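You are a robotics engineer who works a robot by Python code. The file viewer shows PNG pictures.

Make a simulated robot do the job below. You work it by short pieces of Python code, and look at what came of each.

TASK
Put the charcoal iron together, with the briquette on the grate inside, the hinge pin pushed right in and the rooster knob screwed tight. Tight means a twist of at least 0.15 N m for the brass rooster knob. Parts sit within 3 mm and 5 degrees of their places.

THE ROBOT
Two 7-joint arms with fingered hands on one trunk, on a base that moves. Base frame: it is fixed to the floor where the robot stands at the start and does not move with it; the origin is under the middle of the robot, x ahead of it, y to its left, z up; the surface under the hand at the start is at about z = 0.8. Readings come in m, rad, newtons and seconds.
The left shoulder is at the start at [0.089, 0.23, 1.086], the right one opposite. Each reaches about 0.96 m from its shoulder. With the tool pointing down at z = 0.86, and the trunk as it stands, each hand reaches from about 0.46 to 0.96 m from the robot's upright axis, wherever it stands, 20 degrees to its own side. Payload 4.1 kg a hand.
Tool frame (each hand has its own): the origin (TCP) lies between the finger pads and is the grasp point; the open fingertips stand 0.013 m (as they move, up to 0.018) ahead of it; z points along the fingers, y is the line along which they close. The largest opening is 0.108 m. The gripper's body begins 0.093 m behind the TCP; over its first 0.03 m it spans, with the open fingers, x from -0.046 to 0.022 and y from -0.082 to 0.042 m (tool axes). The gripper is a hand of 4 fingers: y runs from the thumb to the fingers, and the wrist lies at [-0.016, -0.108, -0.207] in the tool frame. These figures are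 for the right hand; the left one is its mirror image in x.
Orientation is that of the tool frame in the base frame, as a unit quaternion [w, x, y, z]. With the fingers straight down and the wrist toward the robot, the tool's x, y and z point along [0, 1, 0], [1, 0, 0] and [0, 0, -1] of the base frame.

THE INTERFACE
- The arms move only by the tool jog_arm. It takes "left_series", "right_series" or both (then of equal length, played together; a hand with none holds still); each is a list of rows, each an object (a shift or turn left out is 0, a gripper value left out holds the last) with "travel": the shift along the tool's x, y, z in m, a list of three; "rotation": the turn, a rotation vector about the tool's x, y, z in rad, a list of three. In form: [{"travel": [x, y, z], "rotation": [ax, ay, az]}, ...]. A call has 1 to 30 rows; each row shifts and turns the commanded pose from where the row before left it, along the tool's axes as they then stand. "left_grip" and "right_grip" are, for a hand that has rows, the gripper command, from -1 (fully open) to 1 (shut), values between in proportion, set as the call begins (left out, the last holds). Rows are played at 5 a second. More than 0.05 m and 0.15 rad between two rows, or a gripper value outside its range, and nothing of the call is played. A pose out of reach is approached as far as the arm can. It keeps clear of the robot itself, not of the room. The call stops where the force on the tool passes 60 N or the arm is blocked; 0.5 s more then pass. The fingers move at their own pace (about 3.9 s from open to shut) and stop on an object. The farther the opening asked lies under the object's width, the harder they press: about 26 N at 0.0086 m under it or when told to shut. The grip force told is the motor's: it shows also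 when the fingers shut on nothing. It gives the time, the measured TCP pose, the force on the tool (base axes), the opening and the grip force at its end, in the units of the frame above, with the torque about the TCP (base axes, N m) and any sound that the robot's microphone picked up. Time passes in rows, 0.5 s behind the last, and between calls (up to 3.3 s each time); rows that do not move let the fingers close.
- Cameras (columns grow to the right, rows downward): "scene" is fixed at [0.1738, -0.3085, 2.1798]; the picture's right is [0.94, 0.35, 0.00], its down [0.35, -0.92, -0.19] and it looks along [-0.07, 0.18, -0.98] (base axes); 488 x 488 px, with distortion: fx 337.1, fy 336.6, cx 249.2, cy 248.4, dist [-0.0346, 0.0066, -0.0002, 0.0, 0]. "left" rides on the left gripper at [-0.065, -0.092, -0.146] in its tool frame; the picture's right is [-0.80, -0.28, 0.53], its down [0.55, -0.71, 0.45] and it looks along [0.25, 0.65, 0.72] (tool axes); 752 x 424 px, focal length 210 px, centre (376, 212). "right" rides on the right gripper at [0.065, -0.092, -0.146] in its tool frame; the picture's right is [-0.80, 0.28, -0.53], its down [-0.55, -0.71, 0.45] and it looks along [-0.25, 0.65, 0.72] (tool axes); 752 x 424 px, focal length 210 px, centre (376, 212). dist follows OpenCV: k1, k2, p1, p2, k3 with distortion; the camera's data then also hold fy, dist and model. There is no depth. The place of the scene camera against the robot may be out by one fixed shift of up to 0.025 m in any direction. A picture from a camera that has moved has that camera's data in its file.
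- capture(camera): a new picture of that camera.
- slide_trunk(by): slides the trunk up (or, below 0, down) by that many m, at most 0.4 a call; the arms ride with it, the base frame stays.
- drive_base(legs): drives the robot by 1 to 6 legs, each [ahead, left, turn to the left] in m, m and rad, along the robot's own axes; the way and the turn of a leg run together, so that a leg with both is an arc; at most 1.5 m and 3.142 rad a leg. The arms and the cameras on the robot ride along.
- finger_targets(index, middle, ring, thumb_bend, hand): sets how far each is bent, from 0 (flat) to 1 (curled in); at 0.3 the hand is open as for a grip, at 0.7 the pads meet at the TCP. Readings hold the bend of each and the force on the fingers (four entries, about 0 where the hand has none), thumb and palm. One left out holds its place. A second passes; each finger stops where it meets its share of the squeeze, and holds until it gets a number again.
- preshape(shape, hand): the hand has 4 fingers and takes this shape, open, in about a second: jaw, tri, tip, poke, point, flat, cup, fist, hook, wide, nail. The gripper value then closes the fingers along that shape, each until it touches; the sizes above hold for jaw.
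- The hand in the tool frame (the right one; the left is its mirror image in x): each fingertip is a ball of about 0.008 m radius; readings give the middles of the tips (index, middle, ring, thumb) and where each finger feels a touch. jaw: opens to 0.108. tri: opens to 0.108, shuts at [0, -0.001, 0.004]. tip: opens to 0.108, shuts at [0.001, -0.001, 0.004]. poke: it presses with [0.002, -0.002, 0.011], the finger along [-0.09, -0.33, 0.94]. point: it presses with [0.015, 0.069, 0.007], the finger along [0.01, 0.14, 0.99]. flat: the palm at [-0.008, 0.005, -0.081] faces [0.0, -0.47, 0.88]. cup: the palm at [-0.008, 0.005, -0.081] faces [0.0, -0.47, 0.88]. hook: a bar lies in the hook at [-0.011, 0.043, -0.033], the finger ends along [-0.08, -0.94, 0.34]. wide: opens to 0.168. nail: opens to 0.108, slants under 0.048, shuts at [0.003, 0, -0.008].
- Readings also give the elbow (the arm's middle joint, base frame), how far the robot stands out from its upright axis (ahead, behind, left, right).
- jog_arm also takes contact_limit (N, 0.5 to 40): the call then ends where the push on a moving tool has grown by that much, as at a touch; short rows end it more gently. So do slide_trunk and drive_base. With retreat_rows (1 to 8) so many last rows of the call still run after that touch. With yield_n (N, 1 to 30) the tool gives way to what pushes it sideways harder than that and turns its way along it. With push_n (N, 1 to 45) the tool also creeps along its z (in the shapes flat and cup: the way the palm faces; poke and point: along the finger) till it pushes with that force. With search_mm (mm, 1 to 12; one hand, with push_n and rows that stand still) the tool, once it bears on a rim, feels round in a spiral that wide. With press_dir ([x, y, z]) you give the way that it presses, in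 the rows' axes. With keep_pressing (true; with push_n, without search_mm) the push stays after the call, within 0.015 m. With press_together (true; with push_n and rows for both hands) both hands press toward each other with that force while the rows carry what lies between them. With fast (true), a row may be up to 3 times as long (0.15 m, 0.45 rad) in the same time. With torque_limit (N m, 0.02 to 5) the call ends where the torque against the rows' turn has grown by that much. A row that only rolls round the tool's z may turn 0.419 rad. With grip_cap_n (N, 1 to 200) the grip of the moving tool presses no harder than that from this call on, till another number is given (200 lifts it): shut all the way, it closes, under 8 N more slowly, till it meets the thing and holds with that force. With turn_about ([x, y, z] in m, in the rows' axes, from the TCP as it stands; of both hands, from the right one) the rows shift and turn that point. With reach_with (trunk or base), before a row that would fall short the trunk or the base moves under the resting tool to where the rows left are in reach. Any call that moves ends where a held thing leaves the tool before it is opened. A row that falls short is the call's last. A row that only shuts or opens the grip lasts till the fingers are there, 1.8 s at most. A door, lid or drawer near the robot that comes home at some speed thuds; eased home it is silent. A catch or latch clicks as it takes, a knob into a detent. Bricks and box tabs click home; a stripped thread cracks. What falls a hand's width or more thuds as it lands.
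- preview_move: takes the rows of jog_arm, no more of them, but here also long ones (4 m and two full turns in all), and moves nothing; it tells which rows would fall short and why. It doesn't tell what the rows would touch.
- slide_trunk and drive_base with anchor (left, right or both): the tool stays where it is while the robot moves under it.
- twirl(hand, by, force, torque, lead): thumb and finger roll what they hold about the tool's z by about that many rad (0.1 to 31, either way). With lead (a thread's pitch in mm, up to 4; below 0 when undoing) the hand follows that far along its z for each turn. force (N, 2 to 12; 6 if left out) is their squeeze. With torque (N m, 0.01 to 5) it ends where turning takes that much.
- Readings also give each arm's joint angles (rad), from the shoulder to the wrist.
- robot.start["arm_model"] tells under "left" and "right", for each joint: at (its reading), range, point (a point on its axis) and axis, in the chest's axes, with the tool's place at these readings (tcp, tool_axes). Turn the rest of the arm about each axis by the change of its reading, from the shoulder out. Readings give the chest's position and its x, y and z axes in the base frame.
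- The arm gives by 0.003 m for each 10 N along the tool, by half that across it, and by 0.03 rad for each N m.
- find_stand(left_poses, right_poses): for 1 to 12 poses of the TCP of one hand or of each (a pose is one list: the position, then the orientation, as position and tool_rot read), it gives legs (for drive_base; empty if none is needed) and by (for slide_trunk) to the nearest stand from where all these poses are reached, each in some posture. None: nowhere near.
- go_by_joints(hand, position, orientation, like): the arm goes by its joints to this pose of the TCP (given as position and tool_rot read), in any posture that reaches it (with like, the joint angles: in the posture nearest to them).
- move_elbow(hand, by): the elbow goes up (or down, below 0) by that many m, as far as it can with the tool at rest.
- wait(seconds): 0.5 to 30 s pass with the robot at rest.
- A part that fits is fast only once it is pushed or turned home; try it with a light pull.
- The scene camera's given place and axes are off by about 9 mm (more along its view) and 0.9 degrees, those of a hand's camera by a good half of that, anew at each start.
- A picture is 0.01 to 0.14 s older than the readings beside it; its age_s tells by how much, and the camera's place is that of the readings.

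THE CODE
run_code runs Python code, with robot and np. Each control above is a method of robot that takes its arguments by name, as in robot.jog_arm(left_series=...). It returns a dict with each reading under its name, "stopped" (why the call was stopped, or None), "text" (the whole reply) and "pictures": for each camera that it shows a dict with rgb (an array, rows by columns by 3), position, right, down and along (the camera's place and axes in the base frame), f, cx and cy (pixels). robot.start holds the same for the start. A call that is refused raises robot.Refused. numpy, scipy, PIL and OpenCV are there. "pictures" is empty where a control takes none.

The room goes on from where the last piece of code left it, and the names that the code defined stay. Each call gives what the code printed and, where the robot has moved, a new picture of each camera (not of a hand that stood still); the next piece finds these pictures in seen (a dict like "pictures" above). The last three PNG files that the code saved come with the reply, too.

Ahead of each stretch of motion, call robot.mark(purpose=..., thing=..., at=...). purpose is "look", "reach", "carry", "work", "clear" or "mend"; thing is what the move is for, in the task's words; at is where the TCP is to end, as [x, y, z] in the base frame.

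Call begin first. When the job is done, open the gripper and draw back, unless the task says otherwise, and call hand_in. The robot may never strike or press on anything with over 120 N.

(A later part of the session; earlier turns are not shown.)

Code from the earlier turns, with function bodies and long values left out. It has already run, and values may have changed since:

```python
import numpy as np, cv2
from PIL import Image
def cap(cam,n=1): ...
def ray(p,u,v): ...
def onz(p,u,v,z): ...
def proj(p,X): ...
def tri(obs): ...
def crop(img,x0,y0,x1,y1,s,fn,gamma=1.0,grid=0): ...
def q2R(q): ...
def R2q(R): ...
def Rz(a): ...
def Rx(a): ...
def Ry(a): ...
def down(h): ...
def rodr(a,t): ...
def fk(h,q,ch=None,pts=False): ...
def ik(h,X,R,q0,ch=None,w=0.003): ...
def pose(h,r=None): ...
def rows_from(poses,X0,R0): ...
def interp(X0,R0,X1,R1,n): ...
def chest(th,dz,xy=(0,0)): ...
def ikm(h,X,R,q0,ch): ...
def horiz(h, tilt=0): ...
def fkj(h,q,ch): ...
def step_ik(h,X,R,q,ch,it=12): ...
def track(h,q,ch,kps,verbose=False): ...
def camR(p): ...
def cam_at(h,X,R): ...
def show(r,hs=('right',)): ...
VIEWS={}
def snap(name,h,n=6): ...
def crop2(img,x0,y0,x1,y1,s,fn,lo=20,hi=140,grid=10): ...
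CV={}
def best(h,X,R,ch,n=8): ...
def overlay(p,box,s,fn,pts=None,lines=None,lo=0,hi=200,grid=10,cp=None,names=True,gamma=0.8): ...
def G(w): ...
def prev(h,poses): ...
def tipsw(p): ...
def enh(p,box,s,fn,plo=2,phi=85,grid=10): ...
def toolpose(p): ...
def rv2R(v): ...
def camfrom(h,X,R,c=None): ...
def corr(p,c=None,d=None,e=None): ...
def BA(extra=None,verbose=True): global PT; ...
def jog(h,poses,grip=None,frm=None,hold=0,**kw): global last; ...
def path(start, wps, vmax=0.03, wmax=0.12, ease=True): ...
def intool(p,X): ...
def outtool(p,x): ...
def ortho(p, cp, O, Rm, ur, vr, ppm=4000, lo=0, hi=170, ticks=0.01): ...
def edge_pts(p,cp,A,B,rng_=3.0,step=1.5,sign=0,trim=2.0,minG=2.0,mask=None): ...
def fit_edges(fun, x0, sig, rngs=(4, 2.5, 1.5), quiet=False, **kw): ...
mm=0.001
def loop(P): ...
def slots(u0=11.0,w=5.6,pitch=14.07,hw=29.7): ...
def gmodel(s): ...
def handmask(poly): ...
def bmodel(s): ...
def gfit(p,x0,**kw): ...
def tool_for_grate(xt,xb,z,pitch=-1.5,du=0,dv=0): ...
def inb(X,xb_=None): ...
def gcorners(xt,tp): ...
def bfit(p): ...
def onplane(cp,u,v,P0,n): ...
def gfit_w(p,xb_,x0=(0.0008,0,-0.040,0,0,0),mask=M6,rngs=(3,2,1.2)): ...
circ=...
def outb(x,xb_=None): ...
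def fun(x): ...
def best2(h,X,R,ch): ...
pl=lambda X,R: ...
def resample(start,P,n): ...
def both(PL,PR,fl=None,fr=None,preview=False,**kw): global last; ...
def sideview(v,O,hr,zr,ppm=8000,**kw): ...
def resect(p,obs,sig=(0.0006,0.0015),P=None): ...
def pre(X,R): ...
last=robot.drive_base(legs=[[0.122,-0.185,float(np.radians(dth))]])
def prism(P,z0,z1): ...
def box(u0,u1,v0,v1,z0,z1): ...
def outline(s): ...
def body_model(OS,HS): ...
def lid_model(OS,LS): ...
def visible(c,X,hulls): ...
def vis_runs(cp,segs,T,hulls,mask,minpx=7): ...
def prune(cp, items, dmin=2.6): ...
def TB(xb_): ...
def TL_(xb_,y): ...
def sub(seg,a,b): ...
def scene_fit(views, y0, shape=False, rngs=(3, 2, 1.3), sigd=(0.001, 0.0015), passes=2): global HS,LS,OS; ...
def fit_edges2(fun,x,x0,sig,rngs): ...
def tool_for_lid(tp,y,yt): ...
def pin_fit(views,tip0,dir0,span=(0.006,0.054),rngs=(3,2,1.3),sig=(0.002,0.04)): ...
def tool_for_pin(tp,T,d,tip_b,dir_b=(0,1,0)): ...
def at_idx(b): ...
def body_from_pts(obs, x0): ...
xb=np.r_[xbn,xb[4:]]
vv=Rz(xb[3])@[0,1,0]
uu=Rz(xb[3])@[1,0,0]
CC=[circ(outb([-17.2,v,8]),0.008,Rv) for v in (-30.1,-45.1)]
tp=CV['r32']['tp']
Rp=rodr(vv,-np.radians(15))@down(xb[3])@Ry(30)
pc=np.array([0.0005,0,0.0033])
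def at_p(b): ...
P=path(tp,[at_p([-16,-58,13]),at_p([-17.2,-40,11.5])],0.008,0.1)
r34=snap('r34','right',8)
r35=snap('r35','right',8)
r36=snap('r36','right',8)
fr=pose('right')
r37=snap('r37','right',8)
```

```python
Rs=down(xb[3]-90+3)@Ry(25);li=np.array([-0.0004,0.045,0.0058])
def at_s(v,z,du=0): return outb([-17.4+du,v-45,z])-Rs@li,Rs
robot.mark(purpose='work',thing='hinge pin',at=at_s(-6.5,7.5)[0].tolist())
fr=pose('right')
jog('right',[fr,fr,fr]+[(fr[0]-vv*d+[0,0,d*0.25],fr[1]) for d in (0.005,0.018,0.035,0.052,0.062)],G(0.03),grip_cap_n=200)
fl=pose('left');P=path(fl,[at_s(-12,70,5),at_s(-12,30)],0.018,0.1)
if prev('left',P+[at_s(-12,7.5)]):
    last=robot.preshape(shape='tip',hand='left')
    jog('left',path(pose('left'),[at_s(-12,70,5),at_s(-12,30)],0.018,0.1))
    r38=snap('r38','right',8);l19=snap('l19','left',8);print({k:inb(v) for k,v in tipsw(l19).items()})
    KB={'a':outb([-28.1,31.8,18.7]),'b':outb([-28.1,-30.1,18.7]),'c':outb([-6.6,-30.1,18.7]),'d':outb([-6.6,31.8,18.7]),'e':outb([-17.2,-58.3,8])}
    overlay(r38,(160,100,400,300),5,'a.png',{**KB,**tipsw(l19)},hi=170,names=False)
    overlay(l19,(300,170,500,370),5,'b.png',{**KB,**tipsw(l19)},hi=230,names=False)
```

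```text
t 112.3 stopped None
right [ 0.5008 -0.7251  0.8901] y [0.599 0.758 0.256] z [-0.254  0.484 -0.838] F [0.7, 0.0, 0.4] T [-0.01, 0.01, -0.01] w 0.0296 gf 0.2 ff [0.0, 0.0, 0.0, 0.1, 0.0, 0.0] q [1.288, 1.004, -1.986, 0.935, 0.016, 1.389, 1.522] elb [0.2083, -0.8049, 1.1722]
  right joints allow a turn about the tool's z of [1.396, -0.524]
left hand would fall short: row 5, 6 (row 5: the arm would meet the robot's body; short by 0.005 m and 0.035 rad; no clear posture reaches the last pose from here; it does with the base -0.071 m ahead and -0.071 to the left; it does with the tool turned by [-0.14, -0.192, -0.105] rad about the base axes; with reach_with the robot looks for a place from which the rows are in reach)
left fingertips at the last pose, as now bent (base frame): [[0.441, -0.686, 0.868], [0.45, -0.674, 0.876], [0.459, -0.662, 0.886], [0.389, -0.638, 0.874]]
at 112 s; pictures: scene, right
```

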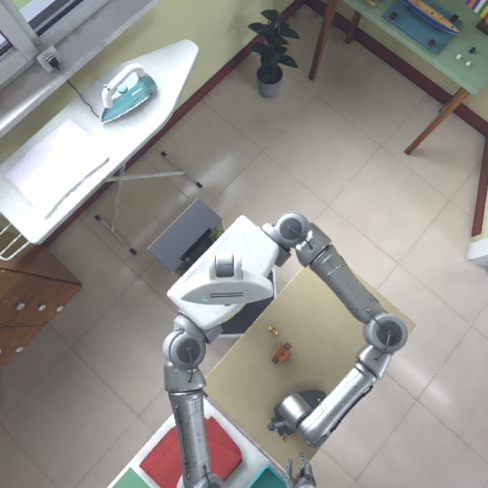

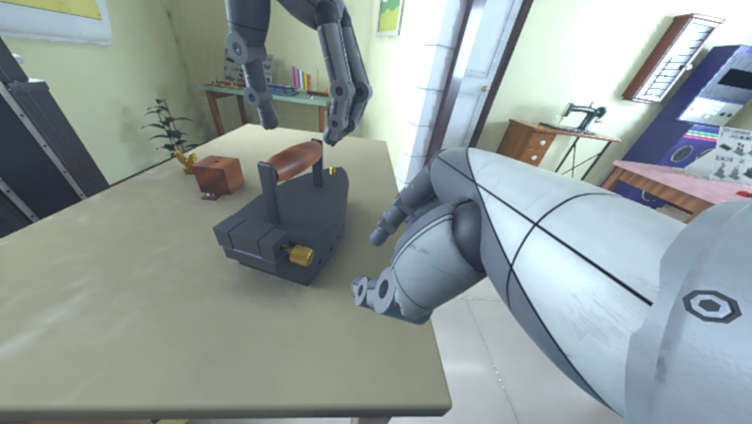

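```python
fl=pose('left')
for tilt,yw in ((18,3),(15,3),(13,5),(11,5)):
    Rs=down(xb[3]-90+yw)@Ry(tilt);print(tilt,yw)
    prev('left',path(fl,[at_s(-12,70,5),at_s(-12,30)],0.018,0.1)+[at_s(-12,7.5),at_s(-6,7.5)])
```

```text
18 3
every row is in reach
left fingertips at the last pose, as now bent (base frame): [[0.436, -0.683, 0.869], [0.446, -0.67, 0.875], [0.455, -0.657, 0.883], [0.384, -0.634, 0.874]]
15 3
every row is in reach
left fingertips at the last pose, as now bent (base frame): [[0.436, -0.683, 0.869], [0.446, -0.67, 0.874], [0.456, -0.656, 0.882], [0.385, -0.634, 0.874]]
13 5
every row is in reach
left fingertips at the last pose, as now bent (base frame): [[0.436, -0.683, 0.869], [0.445, -0.67, 0.874], [0.455, -0.656, 0.881], [0.383, -0.636, 0.874]]
11 5
every row is in reach
left fingertips at the last pose, as now bent (base frame): [[0.436, -0.683, 0.87], [0.446, -0.67, 0.874], [0.455, -0.655, 0.88], [0.383, -0.636, 0.874]]
at 112 s; pictures: scene
```

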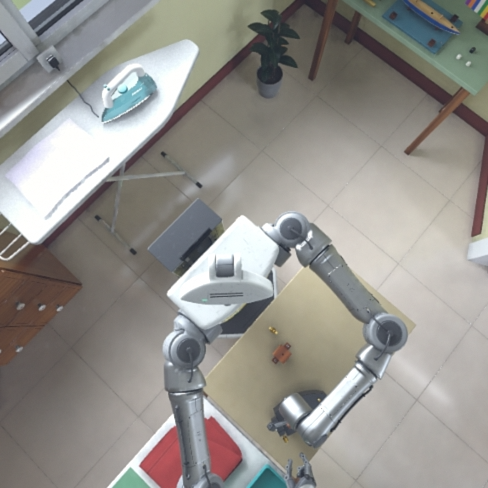

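```python
Rs=down(xb[3]-90+4)@Ry(15)
last=robot.preshape(shape='tip',hand='left')
jog('left',path(pose('left'),[at_s(-12,70,0),at_s(-12,28)],0.018,0.1))
r38=snap('r38','right',8);l19=snap('l19','left',8);print({k:inb(v) for k,v in tipsw(l19).items()},l19['tips'])
KB={'a':outb([-28.1,31.8,18.7]),'b':outb([-28.1,-30.1,18.7]),'c':outb([-6.6,-30.1,18.7]),'d':outb([-6.6,31.8,18.7]),'e':outb([-17.2,-58.3,8])}
overlay(r38,(160,100,400,300),5,'a.png',{**KB,**tipsw(l19)},hi=170,names=False)
overlay(l19,(300,170,500,370),5,'b.png',{**KB,**tipsw(l19)},hi=230,names=False)
```

```text
t 116.2 stopped None
left [ 0.4181 -0.6609  0.8953] y [ 0.826 -0.564 -0.002] z [ 0.142  0.212 -0.967] F [0.8, -0.2, 0.5] T [0.0, 0.02, -0.03] w 0.1004 gf 0.1 ff [0.1, 0.0, 0.0, 0.1, 0.0, 0.1] q [1.719, -0.129, -1.454, 1.11, -2.162, 1.478, -1.794] elb [0.4322, -0.3378, 1.2023]
  left joints allow a turn about the tool's z of [0.873, 0.0]
{'t0': array([-14.5, -73.5,  31.5]), 't1': array([-22.8,  -9. ,  86.3]), 't2': array([-9.6, -3.9, 99.5]), 't3': array([-16.4,  48.6,  34.5])} [[-0.0004, 0.0611, 0.0028], [0.01, -0.004, -0.051], [0.0264, -0.0081, -0.0603], [0.0069, -0.0608, 0.0019]]
at 118 s; pictures: scene, left, a.png, b.png
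```

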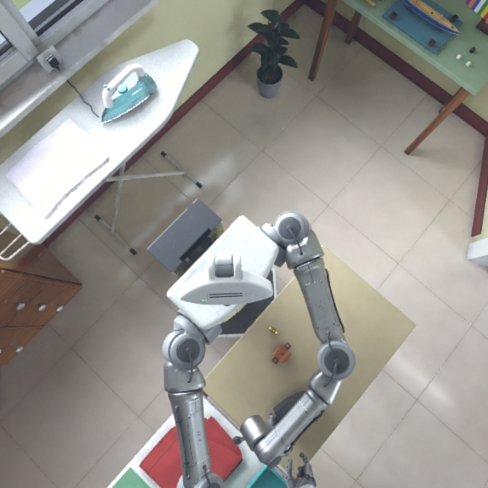

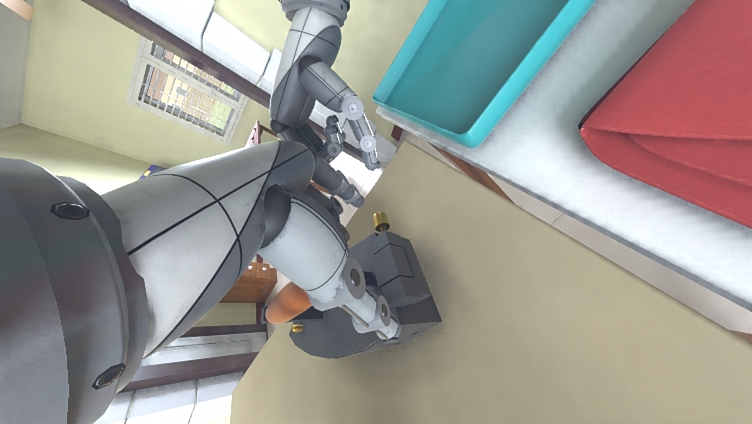

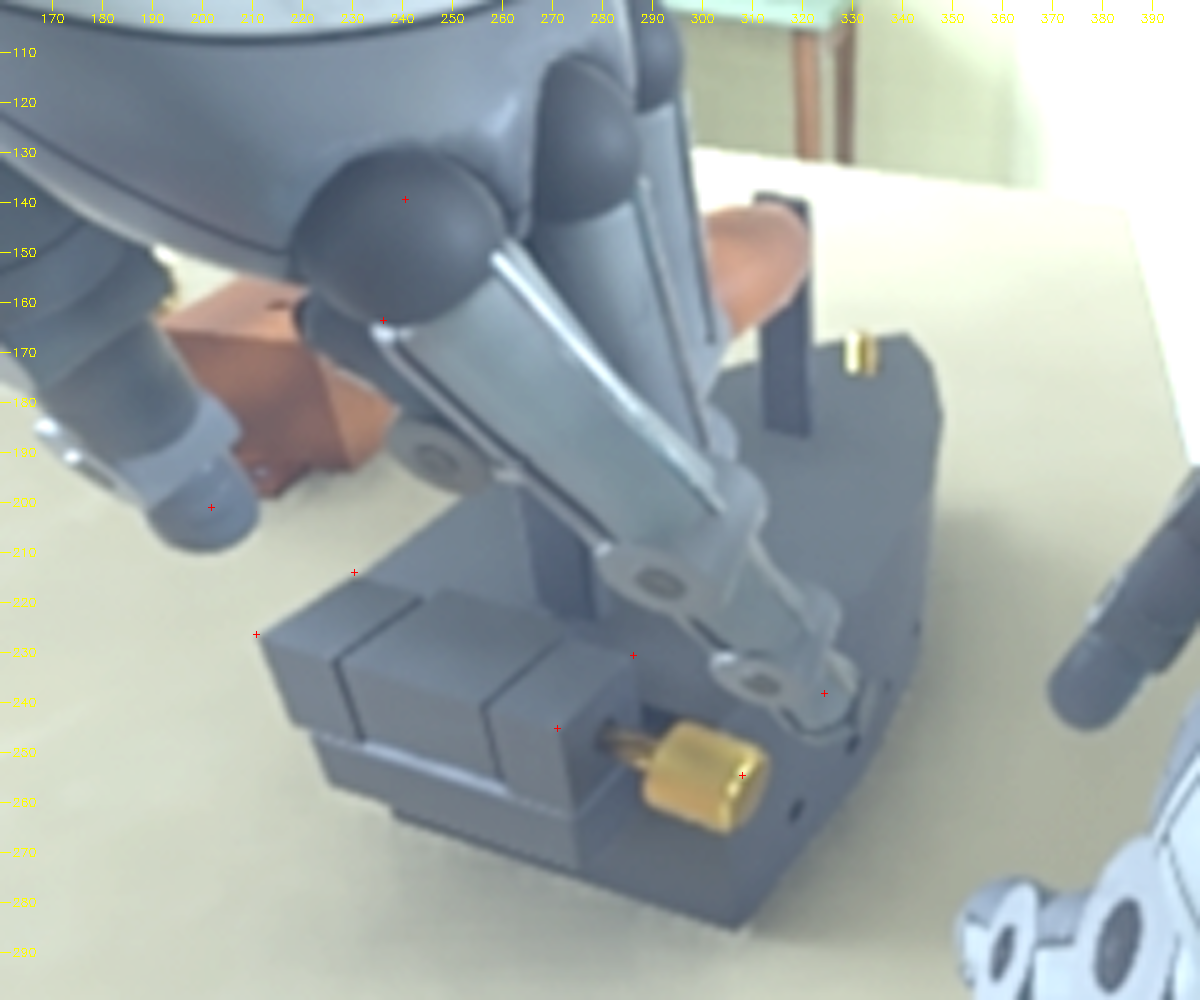

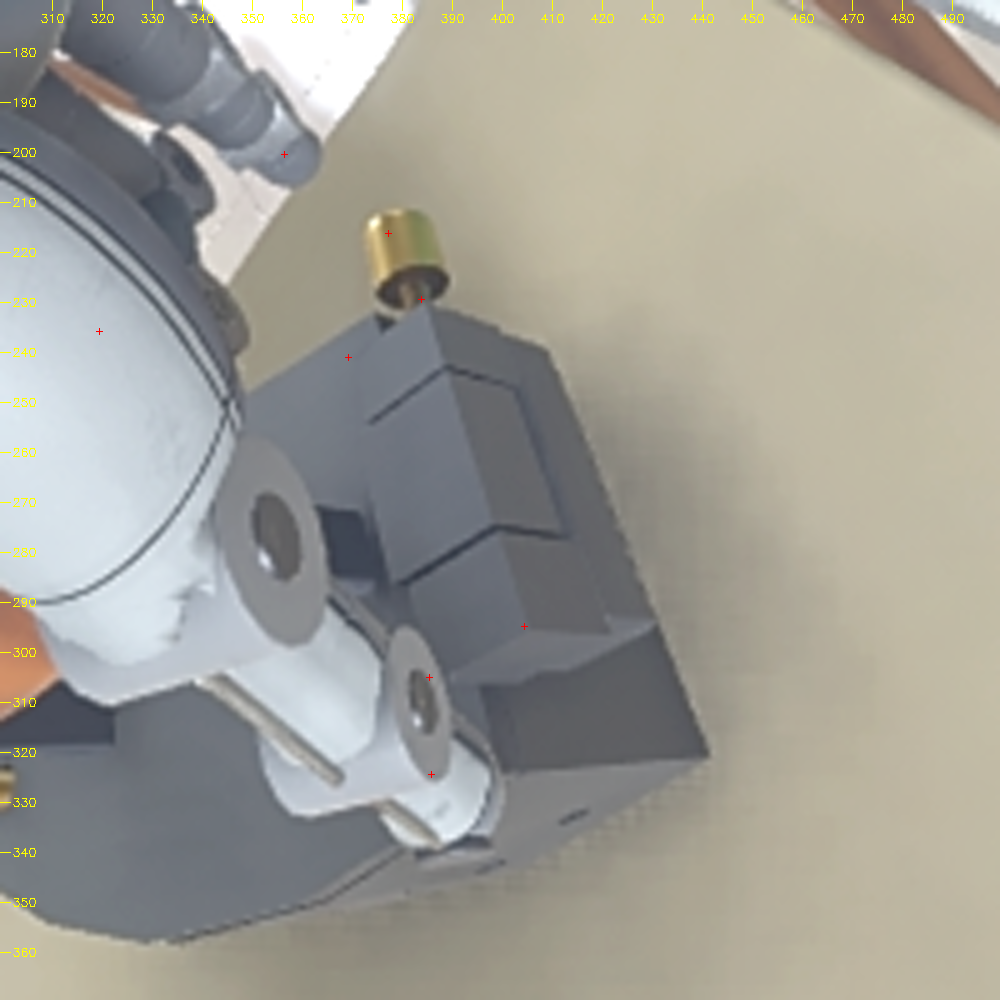

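```python
CV['l19']=resect(l19,{'a':(406.5,296.2),'b':(385.5,229.7),'f':(441.6,321)},sig=(0.0015,0.002),P={**KB,'f':outb([-5,45.9,-60])})
tp=CV['l19']['tp'];print([inb(tp[0]+tp[1]@np.array(t)) for t in l19['tips']])
jog('left',[at_s(-11,22),at_s(-10,14),at_s(-8.5,9),at_s(-7.5,7.5)],frm=tp,contact_limit=4)
l20=snap('l20','left',6);r39=snap('r39','right',6);print({k:inb(v) for k,v in tipsw(l20).items()})
overlay(r39,(160,150,400,320),5,'a.png',{**KB},hi=170,names=False)
overlay(l20,(300,170,500,370),5,'b.png',{**KB,**tipsw(l20)},hi=230,names=False)
```

```text
resect [ 1.6  0.   0.5 -0.8  0.8  1. ] [[-0.2, -0.3], [-0.2, 0.4], [0.5, -0.0]]
[array([-14.9, -74.4,  31.4]), array([-23.3,  -9.9,  86.1]), array([-10.1,  -4.8,  99.3]), array([-16.8,  47.6,  34.3])]
t 121.2 stopped None
left [ 0.4095 -0.6598  0.8748] y [ 0.827 -0.562 -0.003] z [ 0.142  0.215 -0.966] F [1.0, -0.3, 1.1] T [0.0, -0.01, -0.03] w 0.1004 gf 0.1 ff [0.6, 0.1, 0.1, 0.0, 0.0, 0.0] q [1.695, -0.148, -1.48, 1.11, -2.178, 1.466, -1.765] elb [0.4273, -0.3395, 1.1919]
  left_touch [[0.0003, 0.0554, 0.0035], None, None, None]
  left joints allow a turn about the tool's z of [0.873, 0.0]
{'t0': array([-18.2, -66.8,  11. ]), 't1': array([-27.4,  -1.6,  65.8]), 't2': array([-14.3,   3.5,  79.1]), 't3': array([-21. ,  56. ,  14.1])}
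at 122 s; pictures: scene, left, a.png, b.png
```

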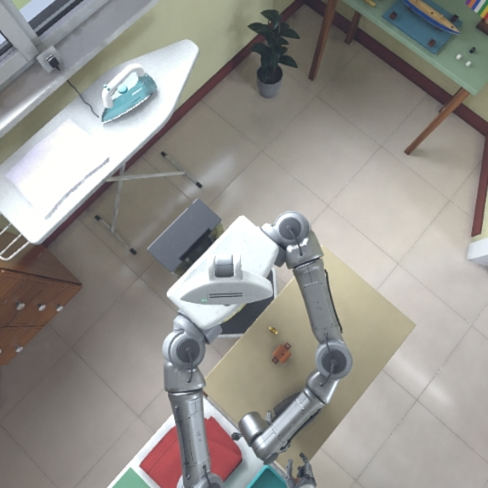

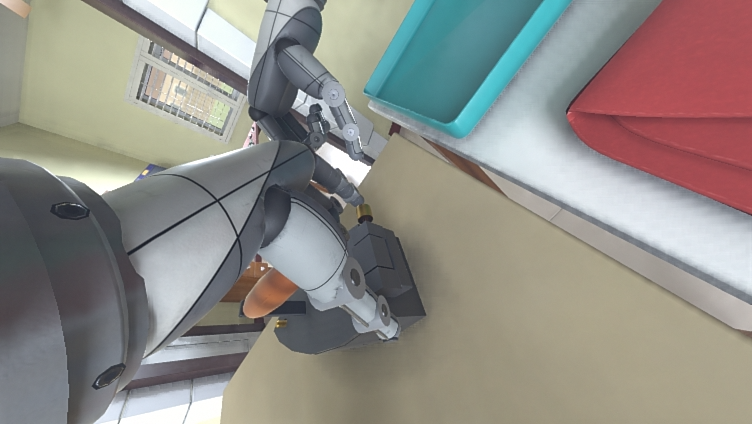

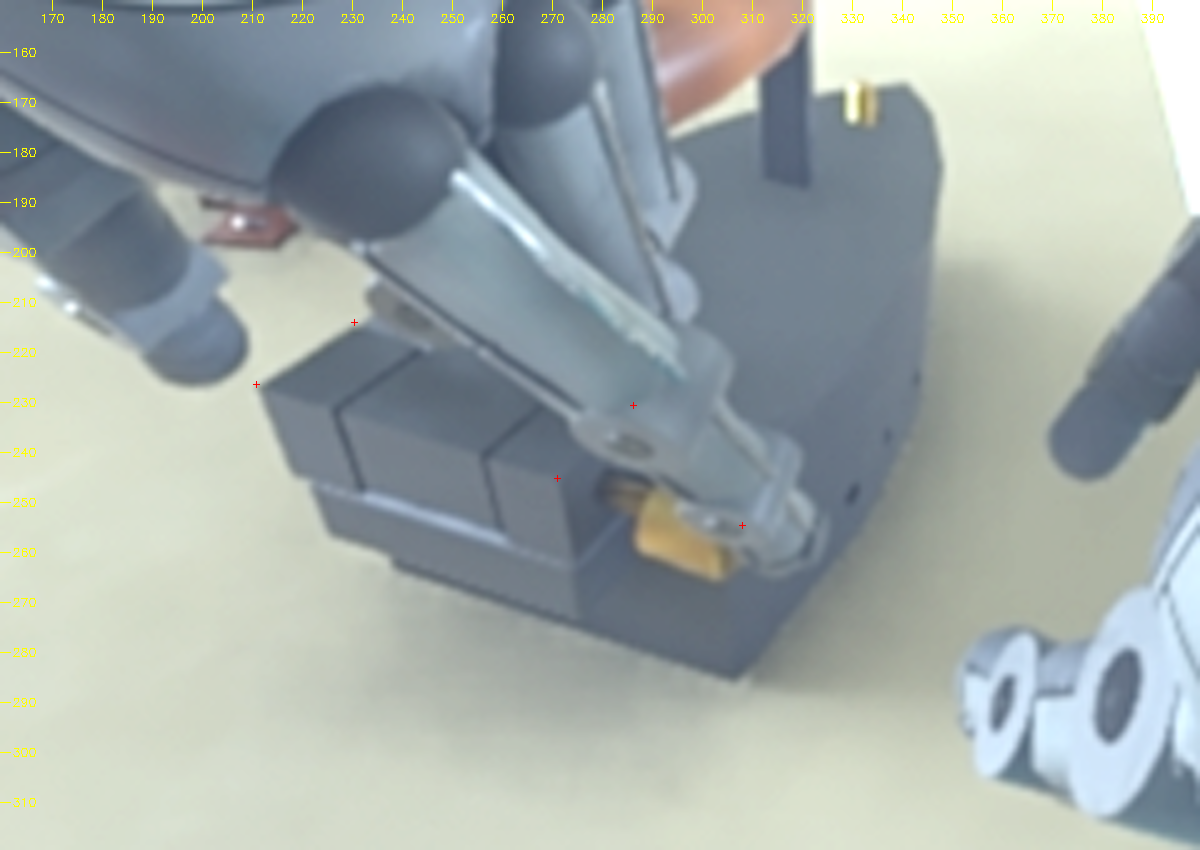

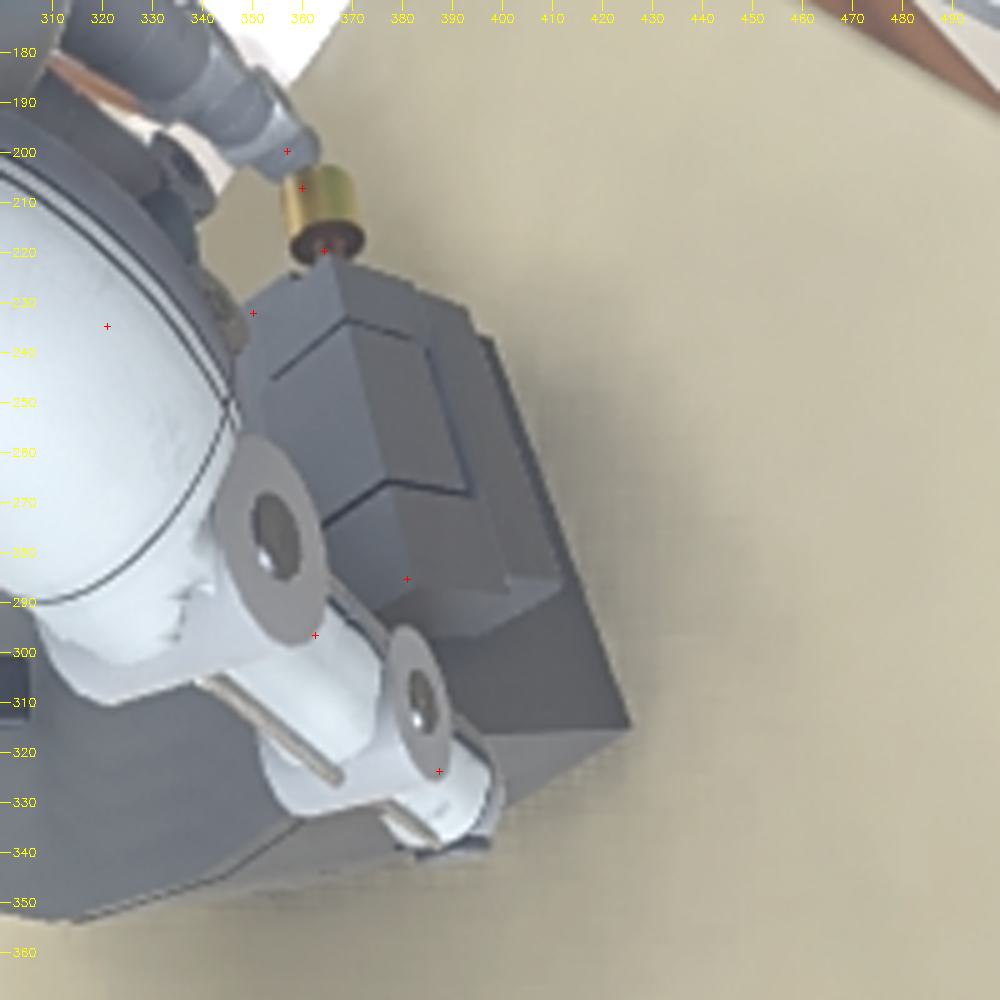

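```python
fl=pose('left')
jog('left',[(fl[0]-[0,0,0.001],fl[1])],1.0,hold=13,grip_cap_n=200);print(last['text'])
l21=snap('l21','left',8);r40=snap('r40','right',8);print({k:inb(v) for k,v in tipsw(l21).items()})
overlay(r40,(160,150,400,320),5,'a.png',{**KB},hi=170,names=False)
overlay(l21,(320,170,450,330),7,'b.png',{},hi=230,names=False)
```

```text
t 127.7 stopped None
left [ 0.409  -0.6581  0.8733] y [ 0.826 -0.564 -0.003] z [ 0.142  0.214 -0.966] F [-1.4, 2.0, -1.1] T [0.01, -0.01, 0.0] w 0.0799 gf 26.0 ff [21.0, 0.0, 0.1, 0.1, 24.1, 0.1] q [1.693, -0.148, -1.484, 1.112, -2.178, 1.466, -1.763] elb [0.4273, -0.3395, 1.1919]
  left_mean force [-1.05, 1.37, 0.05]
  left_touch [[-0.0001, 0.0422, 0.0063], None, None, [0.0044, -0.036, 0.0021]]
  right_mean force [0.0, 0.02, 0.05]
  left joints allow a turn about the tool's z of [0.873, 0.0]
time_s: 127.7
left_position: [0.409, -0.6581, 0.8733]
left_tool_rot: [-0.062, 0.877, 0.463, 0.114]
left_ft_force: [-1.4, 2.0, -1.1]
left_mean force: [-1.05, 1.37, 0.05]
left_ft_torque: [0.01, -0.01, 0.0]
left_grip_width: 0.0799
left_gripper_force: 26.0
left_shape: tip
left_bend: [0.4, 1.0, 1.0, 0.46]
left_finger forces: [21.0, 0.0, 0.1, 0.1, 24.1, 0.1]
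left_fingertips: [[-0.0002, 0.0463, 0.0061], [0.0094, -0.001, -0.0638], [0.0273, -0.0045, -0.0718], [0.0035, -0.0411, 0.0033]]
left_touch: [[-0.0001, 0.0422, 0.0063], -, -, [0.0044, -0.036, 0.0021]]
left_joint angles: [1.693, -0.148, -1.484, 1.112, -2.178, 1.466, -1.763]
left_elbow: [0.4273, -0.3395, 1.1919]
right_position: [0.5017, -0.7237, 0.8891]
right_tool_rot: [-0.2, 0.284, 0.916, 0.203]
right_ft_force: [0.3, 0.9, 0.0]
right_mean force: [0.0, 0.02, 0.05]
right_ft_torque: [0.0, -0.01, 0.01]
right_grip_width: 0.0296
right_gripper_force: 0.0
right_shape: tip
right_bend: [0.58, 0.93, 0.95, 0.58]
right_finger forces: [0.1, 0.0, 0.0, 0.1, 0.1, 0.1]
right_fingertips: [[0.0005, 0.0234, 0.0052], [-0.0092, -0.004, -0.0512], [-0.0261, -0.0079, -0.0605], [-0.0011, -0.0238, 0.0036]]
right_joint angles: [1.288, 1.0, -1.986, 0.932, 0.016, 1.388, 1.522]
right_elbow: [0.2088, -0.8043, 1.1725]
left joints allow a turn about the tool's z of: [0.873, 0.0]
trunk travel left (down, up): [-0.692, 0.248]
robot x, y, heading: [0.0252, -0.2139, -0.378]
stands out: [0.753, 0.289, 0.321, 0.575]
chest position: [0.0291, -0.2195, 1.1839]
chest axes: [[0.9294, -0.369, -0.0042], [0.3691, 0.9294, 0.0026], [0.003, -0.004, 1.0]]
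{'t0': array([-18. , -49.8,   6.4]), 't1': array([-30. ,  -3.4,  76.5]), 't2': array([-15.1,   1.1,  88.9]), 't3': array([-21.4,  37.6,  10.3])}
at 129 s; pictures: scene, left, a.png, b.png
```

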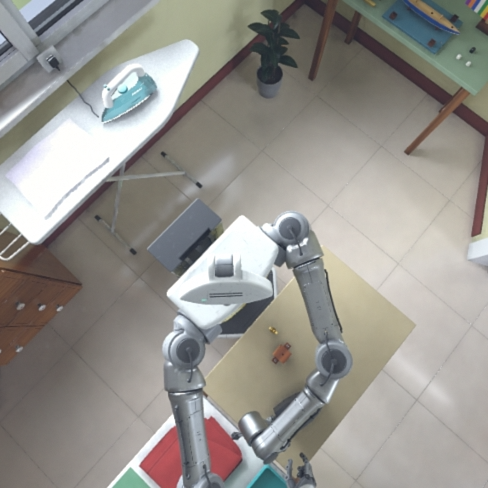

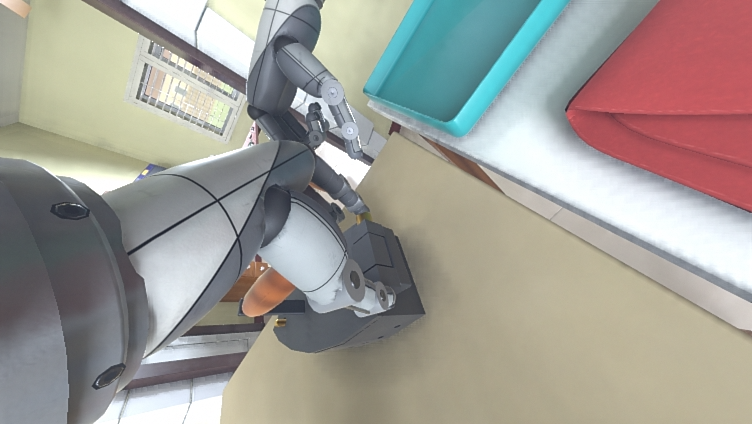

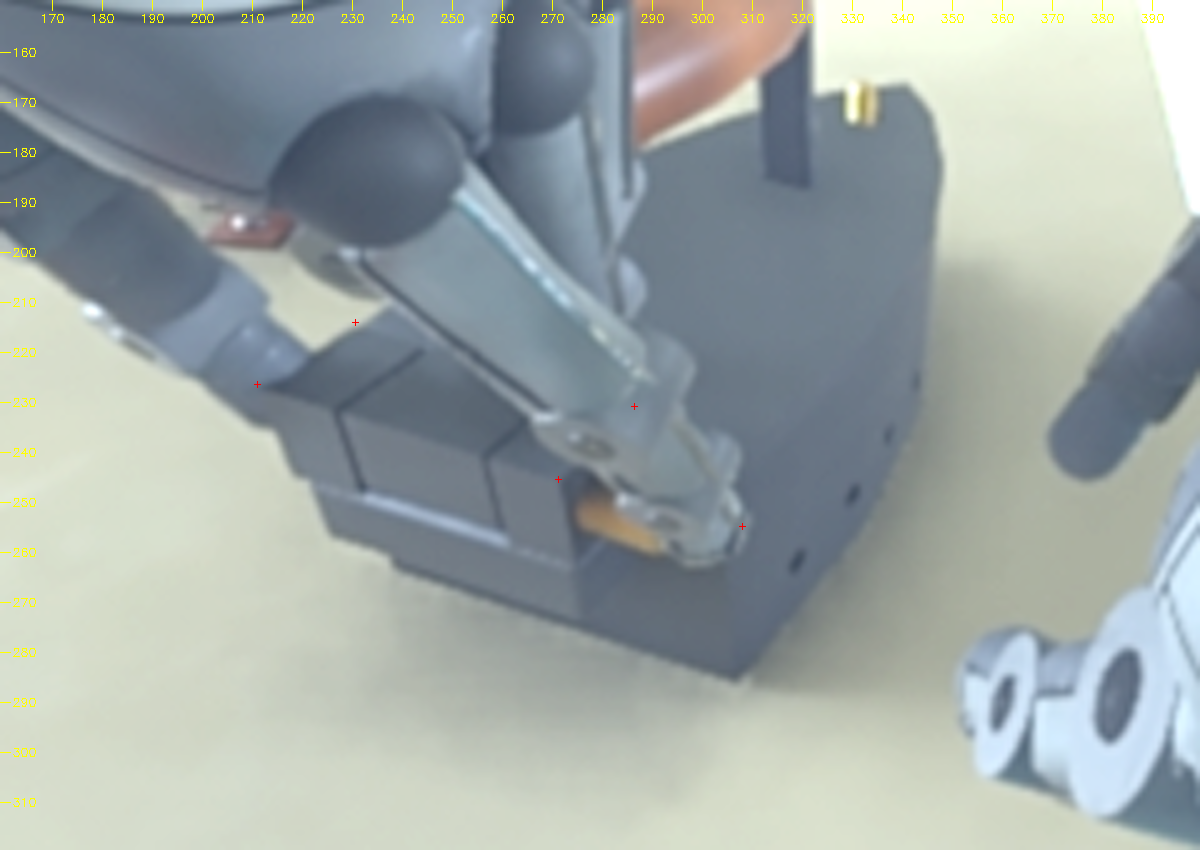

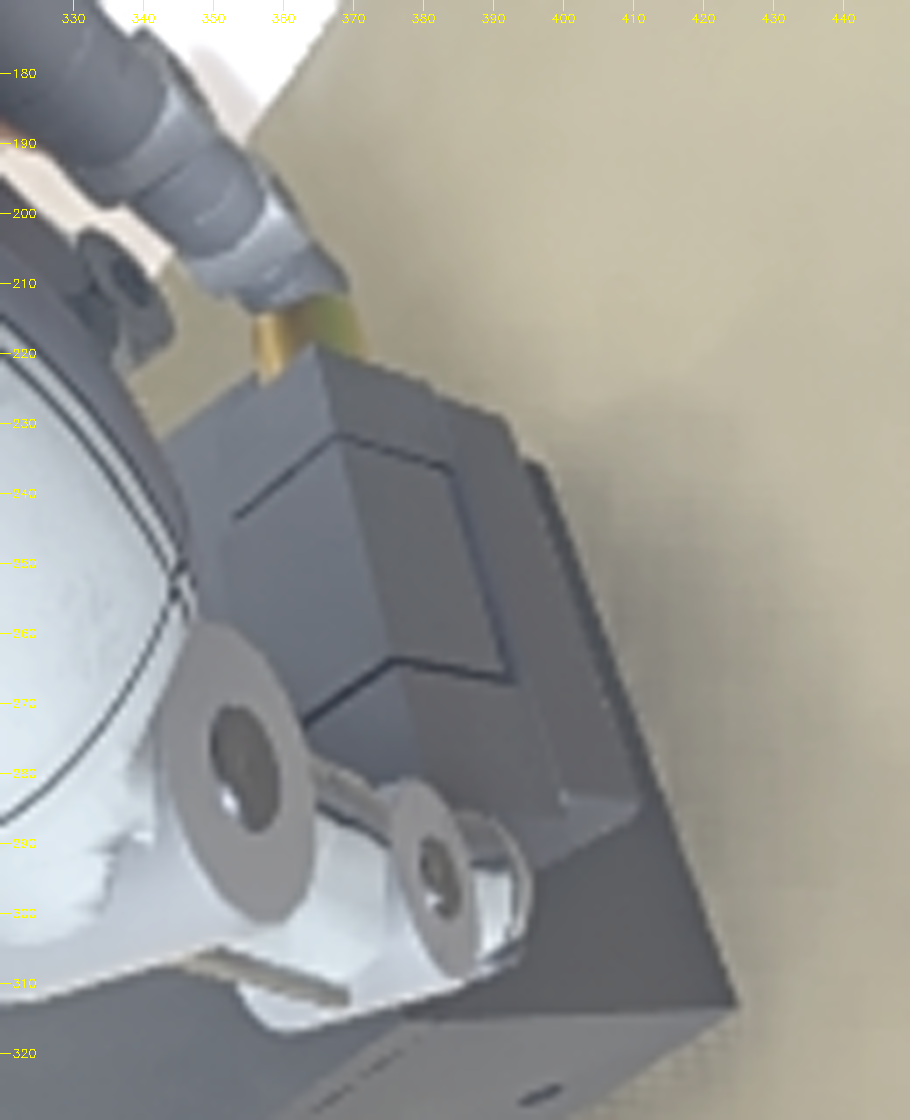

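```python
robot.mark(purpose='clear',thing='hinge pin',at=[0.39,-0.63,0.95])
fl=pose('left')
jog('left',[fl,fl,fl]+path(fl,[(fl[0]+[0,0,0.03]-uu*0.002,fl[1]),(fl[0]+[0,0,0.08]+vv*0.025,down(-25)@Ry(6))],0.02),G(0.094))
l22=snap('l22','left',8);r41=snap('r41','right',12)
CV['r41']=resect(r41,{'a':(211,227),'b':(271.3,245.3),'g':(307,285.8),'t':(341.3,166)},sig=(0.0015,0.002),P={**KB,'g':outb([-5,-45.9,-60]),'t':outb([194.1,0,5.7])})
overlay(r41,(255,220,310,275),16,'a.png',{},CC+[[KB['a'],KB['b'],KB['c']]],hi=170,cp=CV['r41'])
for hd in (-12,):
    Rm=Rz(hd)@np.array([[1,0,0],[0,0,-1],[0,1,0.]]);O=np.array([0.2772,-0.3362,0.8005]);n=Rz(hd)@[0,1,0]
    ims=[ortho(VIEWS[v],CV.get(v) or corr(VIEWS[v]),O+n*s*0.004,Rm,(-0.03,0.03),(-0.008,0.052),6000,hi=200,ticks=0.005) for v,s in (('r11',-1),('r10',-1),('r7',-1),('r19',-1),('l5',1),('l4',1),('l7',1),('r18',-1))]
    ims=[cv2.resize(i,(360,360)) for i in ims];Image.fromarray(np.vstack([np.hstack(ims[:4]),np.hstack(ims[4:])])).save('b.png')
```

```text
t 132.6 stopped None
left [ 0.3901 -0.6455  0.9561] y [ 0.905 -0.424  0.004] z [ 0.049  0.095 -0.994] F [-0.8, 0.0, 0.0] T [-0.01, 0.02, -0.01] w 0.0983 gf 0.1 ff [0.1, 0.1, 0.1, 0.1, 0.0, 0.1] q [1.806, -0.037, -1.398, 1.288, -2.056, 1.552, -1.52] elb [0.4463, -0.3233, 1.2488]
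  left joints allow a turn about the tool's z of [1.222, -0.175]
resect [-0.4  0.1  0.1  0.1  0.9  0.8] [[0.2, -0.4], [0.1, 0.2], [-0.1, 0.5], [-0.5, -0.2]]
at 133 s; pictures: scene, left, a.png, b.png
```

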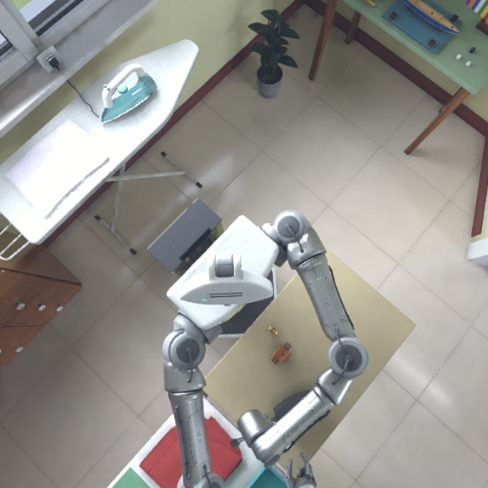

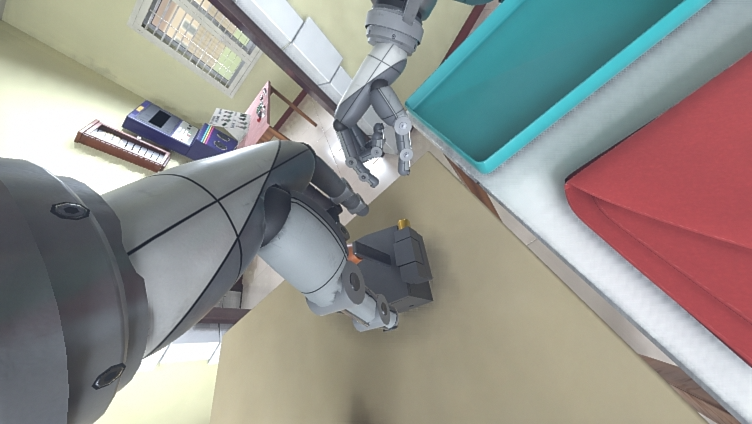

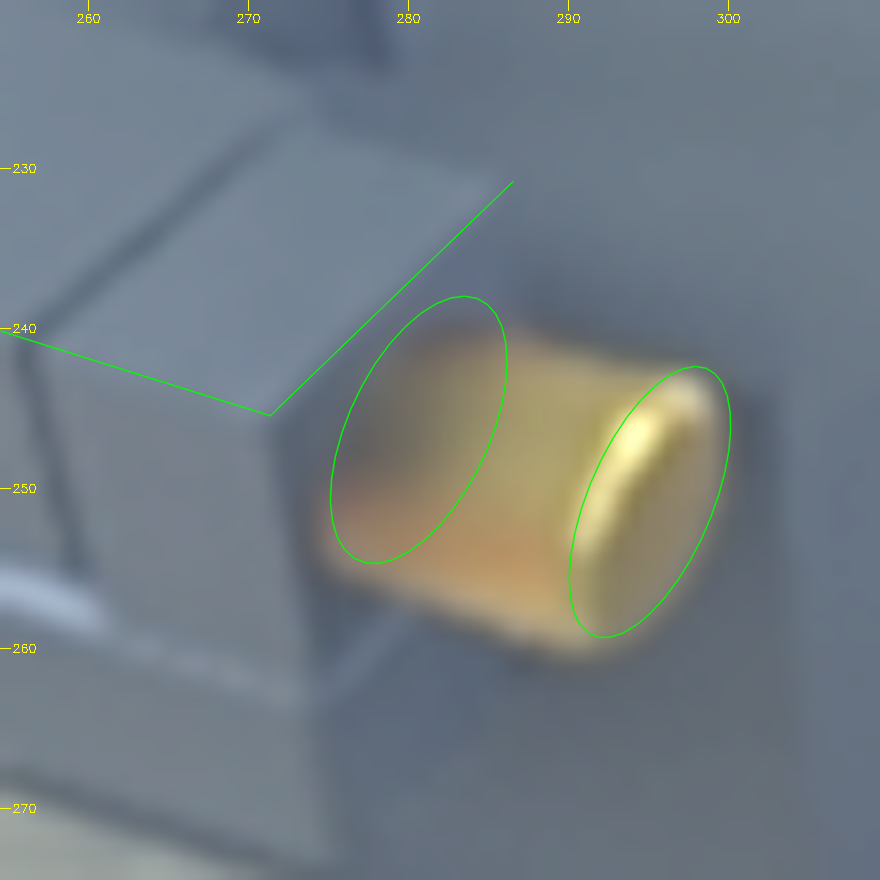

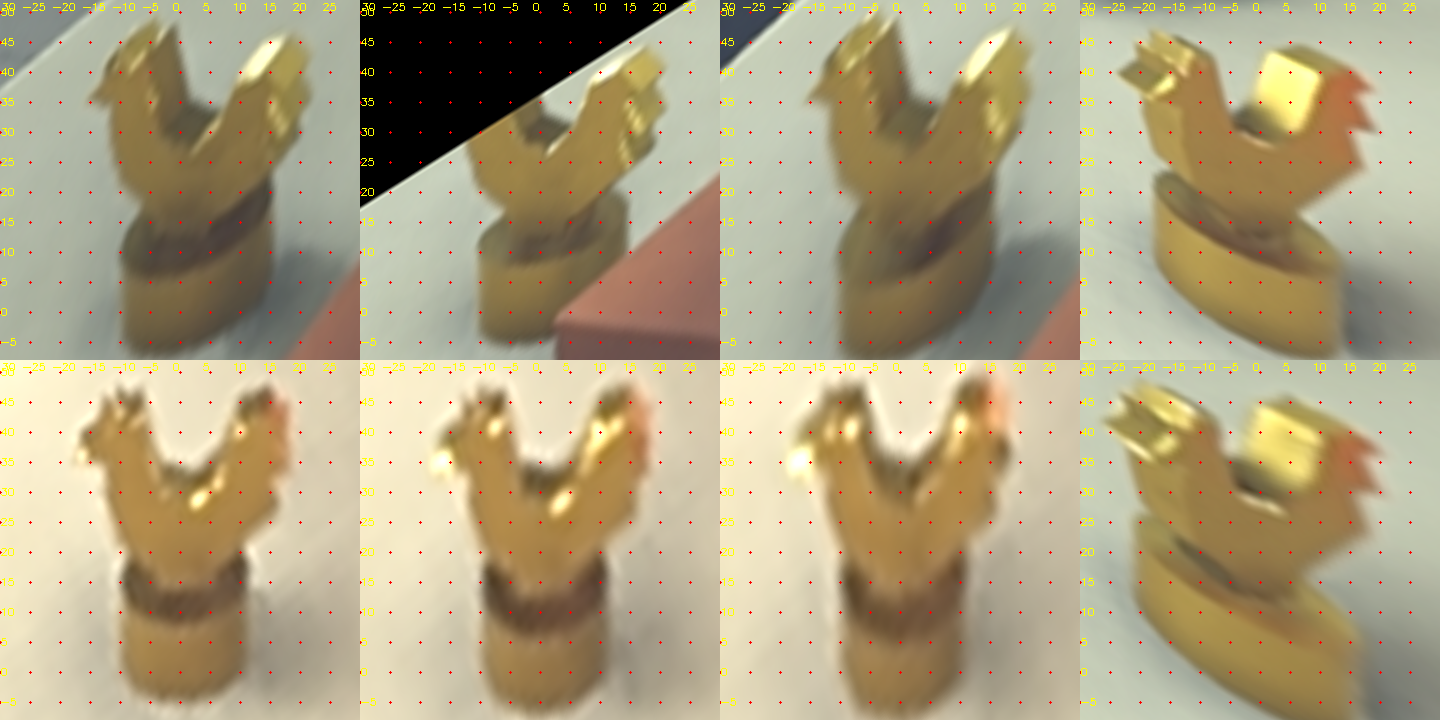

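```python
Xr=np.array([0.2772,-0.3362,0.8278])+Rz(-12)@[0.001,0,0];Rr=down(78)
robot.mark(purpose='reach',thing='rooster knob',at=Xr.tolist())
W=[([0.33,-0.50,0.955],down(25)),([0.282,-0.355,0.91],down(72)),(Xr+[0,0,0.038],Rr)]
if prev('left',path(pose('left'),W,0.035)+[(Xr,Rr)]):
    last=robot.preshape(shape='tri',hand='left')
    jog('left',path(pose('left'),W,0.035),G(0.03))
    l23=snap('l23','left',8);print(l23['tips'])
    RP=np.array([[-4,12],[-4.5,17],[-9,21],[-11,27],[-11.5,34],[-15,36],[-12,39],[-10,43],[-6,41],[-4,30],[2,27],[5,31],[9,39],[14,40.5],[18,37],[15,35],[18,30],[14.5,30],[16,24],[6,17],[4,12]])*mm
    def rooster_lines(O,hd,R=None):
        R=Rz(hd) if R is None else R;O=np.array(O)
        return [circ(O,0.011,R),circ(O+R@[0,0,0.012],0.011,R)]+[[O+R@[a,s,b] for a,b in RP] for s in (-0.004,0.004)]
    overlay(l23,(345,210,445,310),10,'a.png',tipsw(l23),rooster_lines([0.2772,-0.3362,0.8005],-12),hi=230,names=False)
    overlay(l23,(345,210,445,310),10,'b.png',{},hi=230,names=False)
```

```text
every row is in reach
left fingertips at the last pose, as now bent (base frame): [[0.289, -0.286, 0.819], [0.269, -0.337, 0.876], [0.25, -0.337, 0.885], [0.261, -0.388, 0.823]]
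t 138.2 stopped None
left [ 0.2787 -0.3365  0.865 ] y [ 0.207  0.978 -0.004] z [-0.002 -0.004 -1.   ] F [-0.6, -0.9, 0.0] T [0.0, 0.02, 0.0] w 0.0305 gf 0.0 ff [0.0, 0.0, 0.0, 0.0, 0.1, 0.0] q [1.751, 0.086, -1.803, 1.871, -1.237, 1.517, 0.593] elb [0.4903, -0.2841, 1.2323]
  left joints allow a turn about the tool's z of [0.873, -2.443]
[[-0.0086, 0.0219, 0.004], [0.0093, 0.0233, 0.0039], [0.027, -0.008, -0.0599], [0.0009, -0.0236, 0.0026]]
at 138 s; pictures: scene, left, a.png, b.png
```

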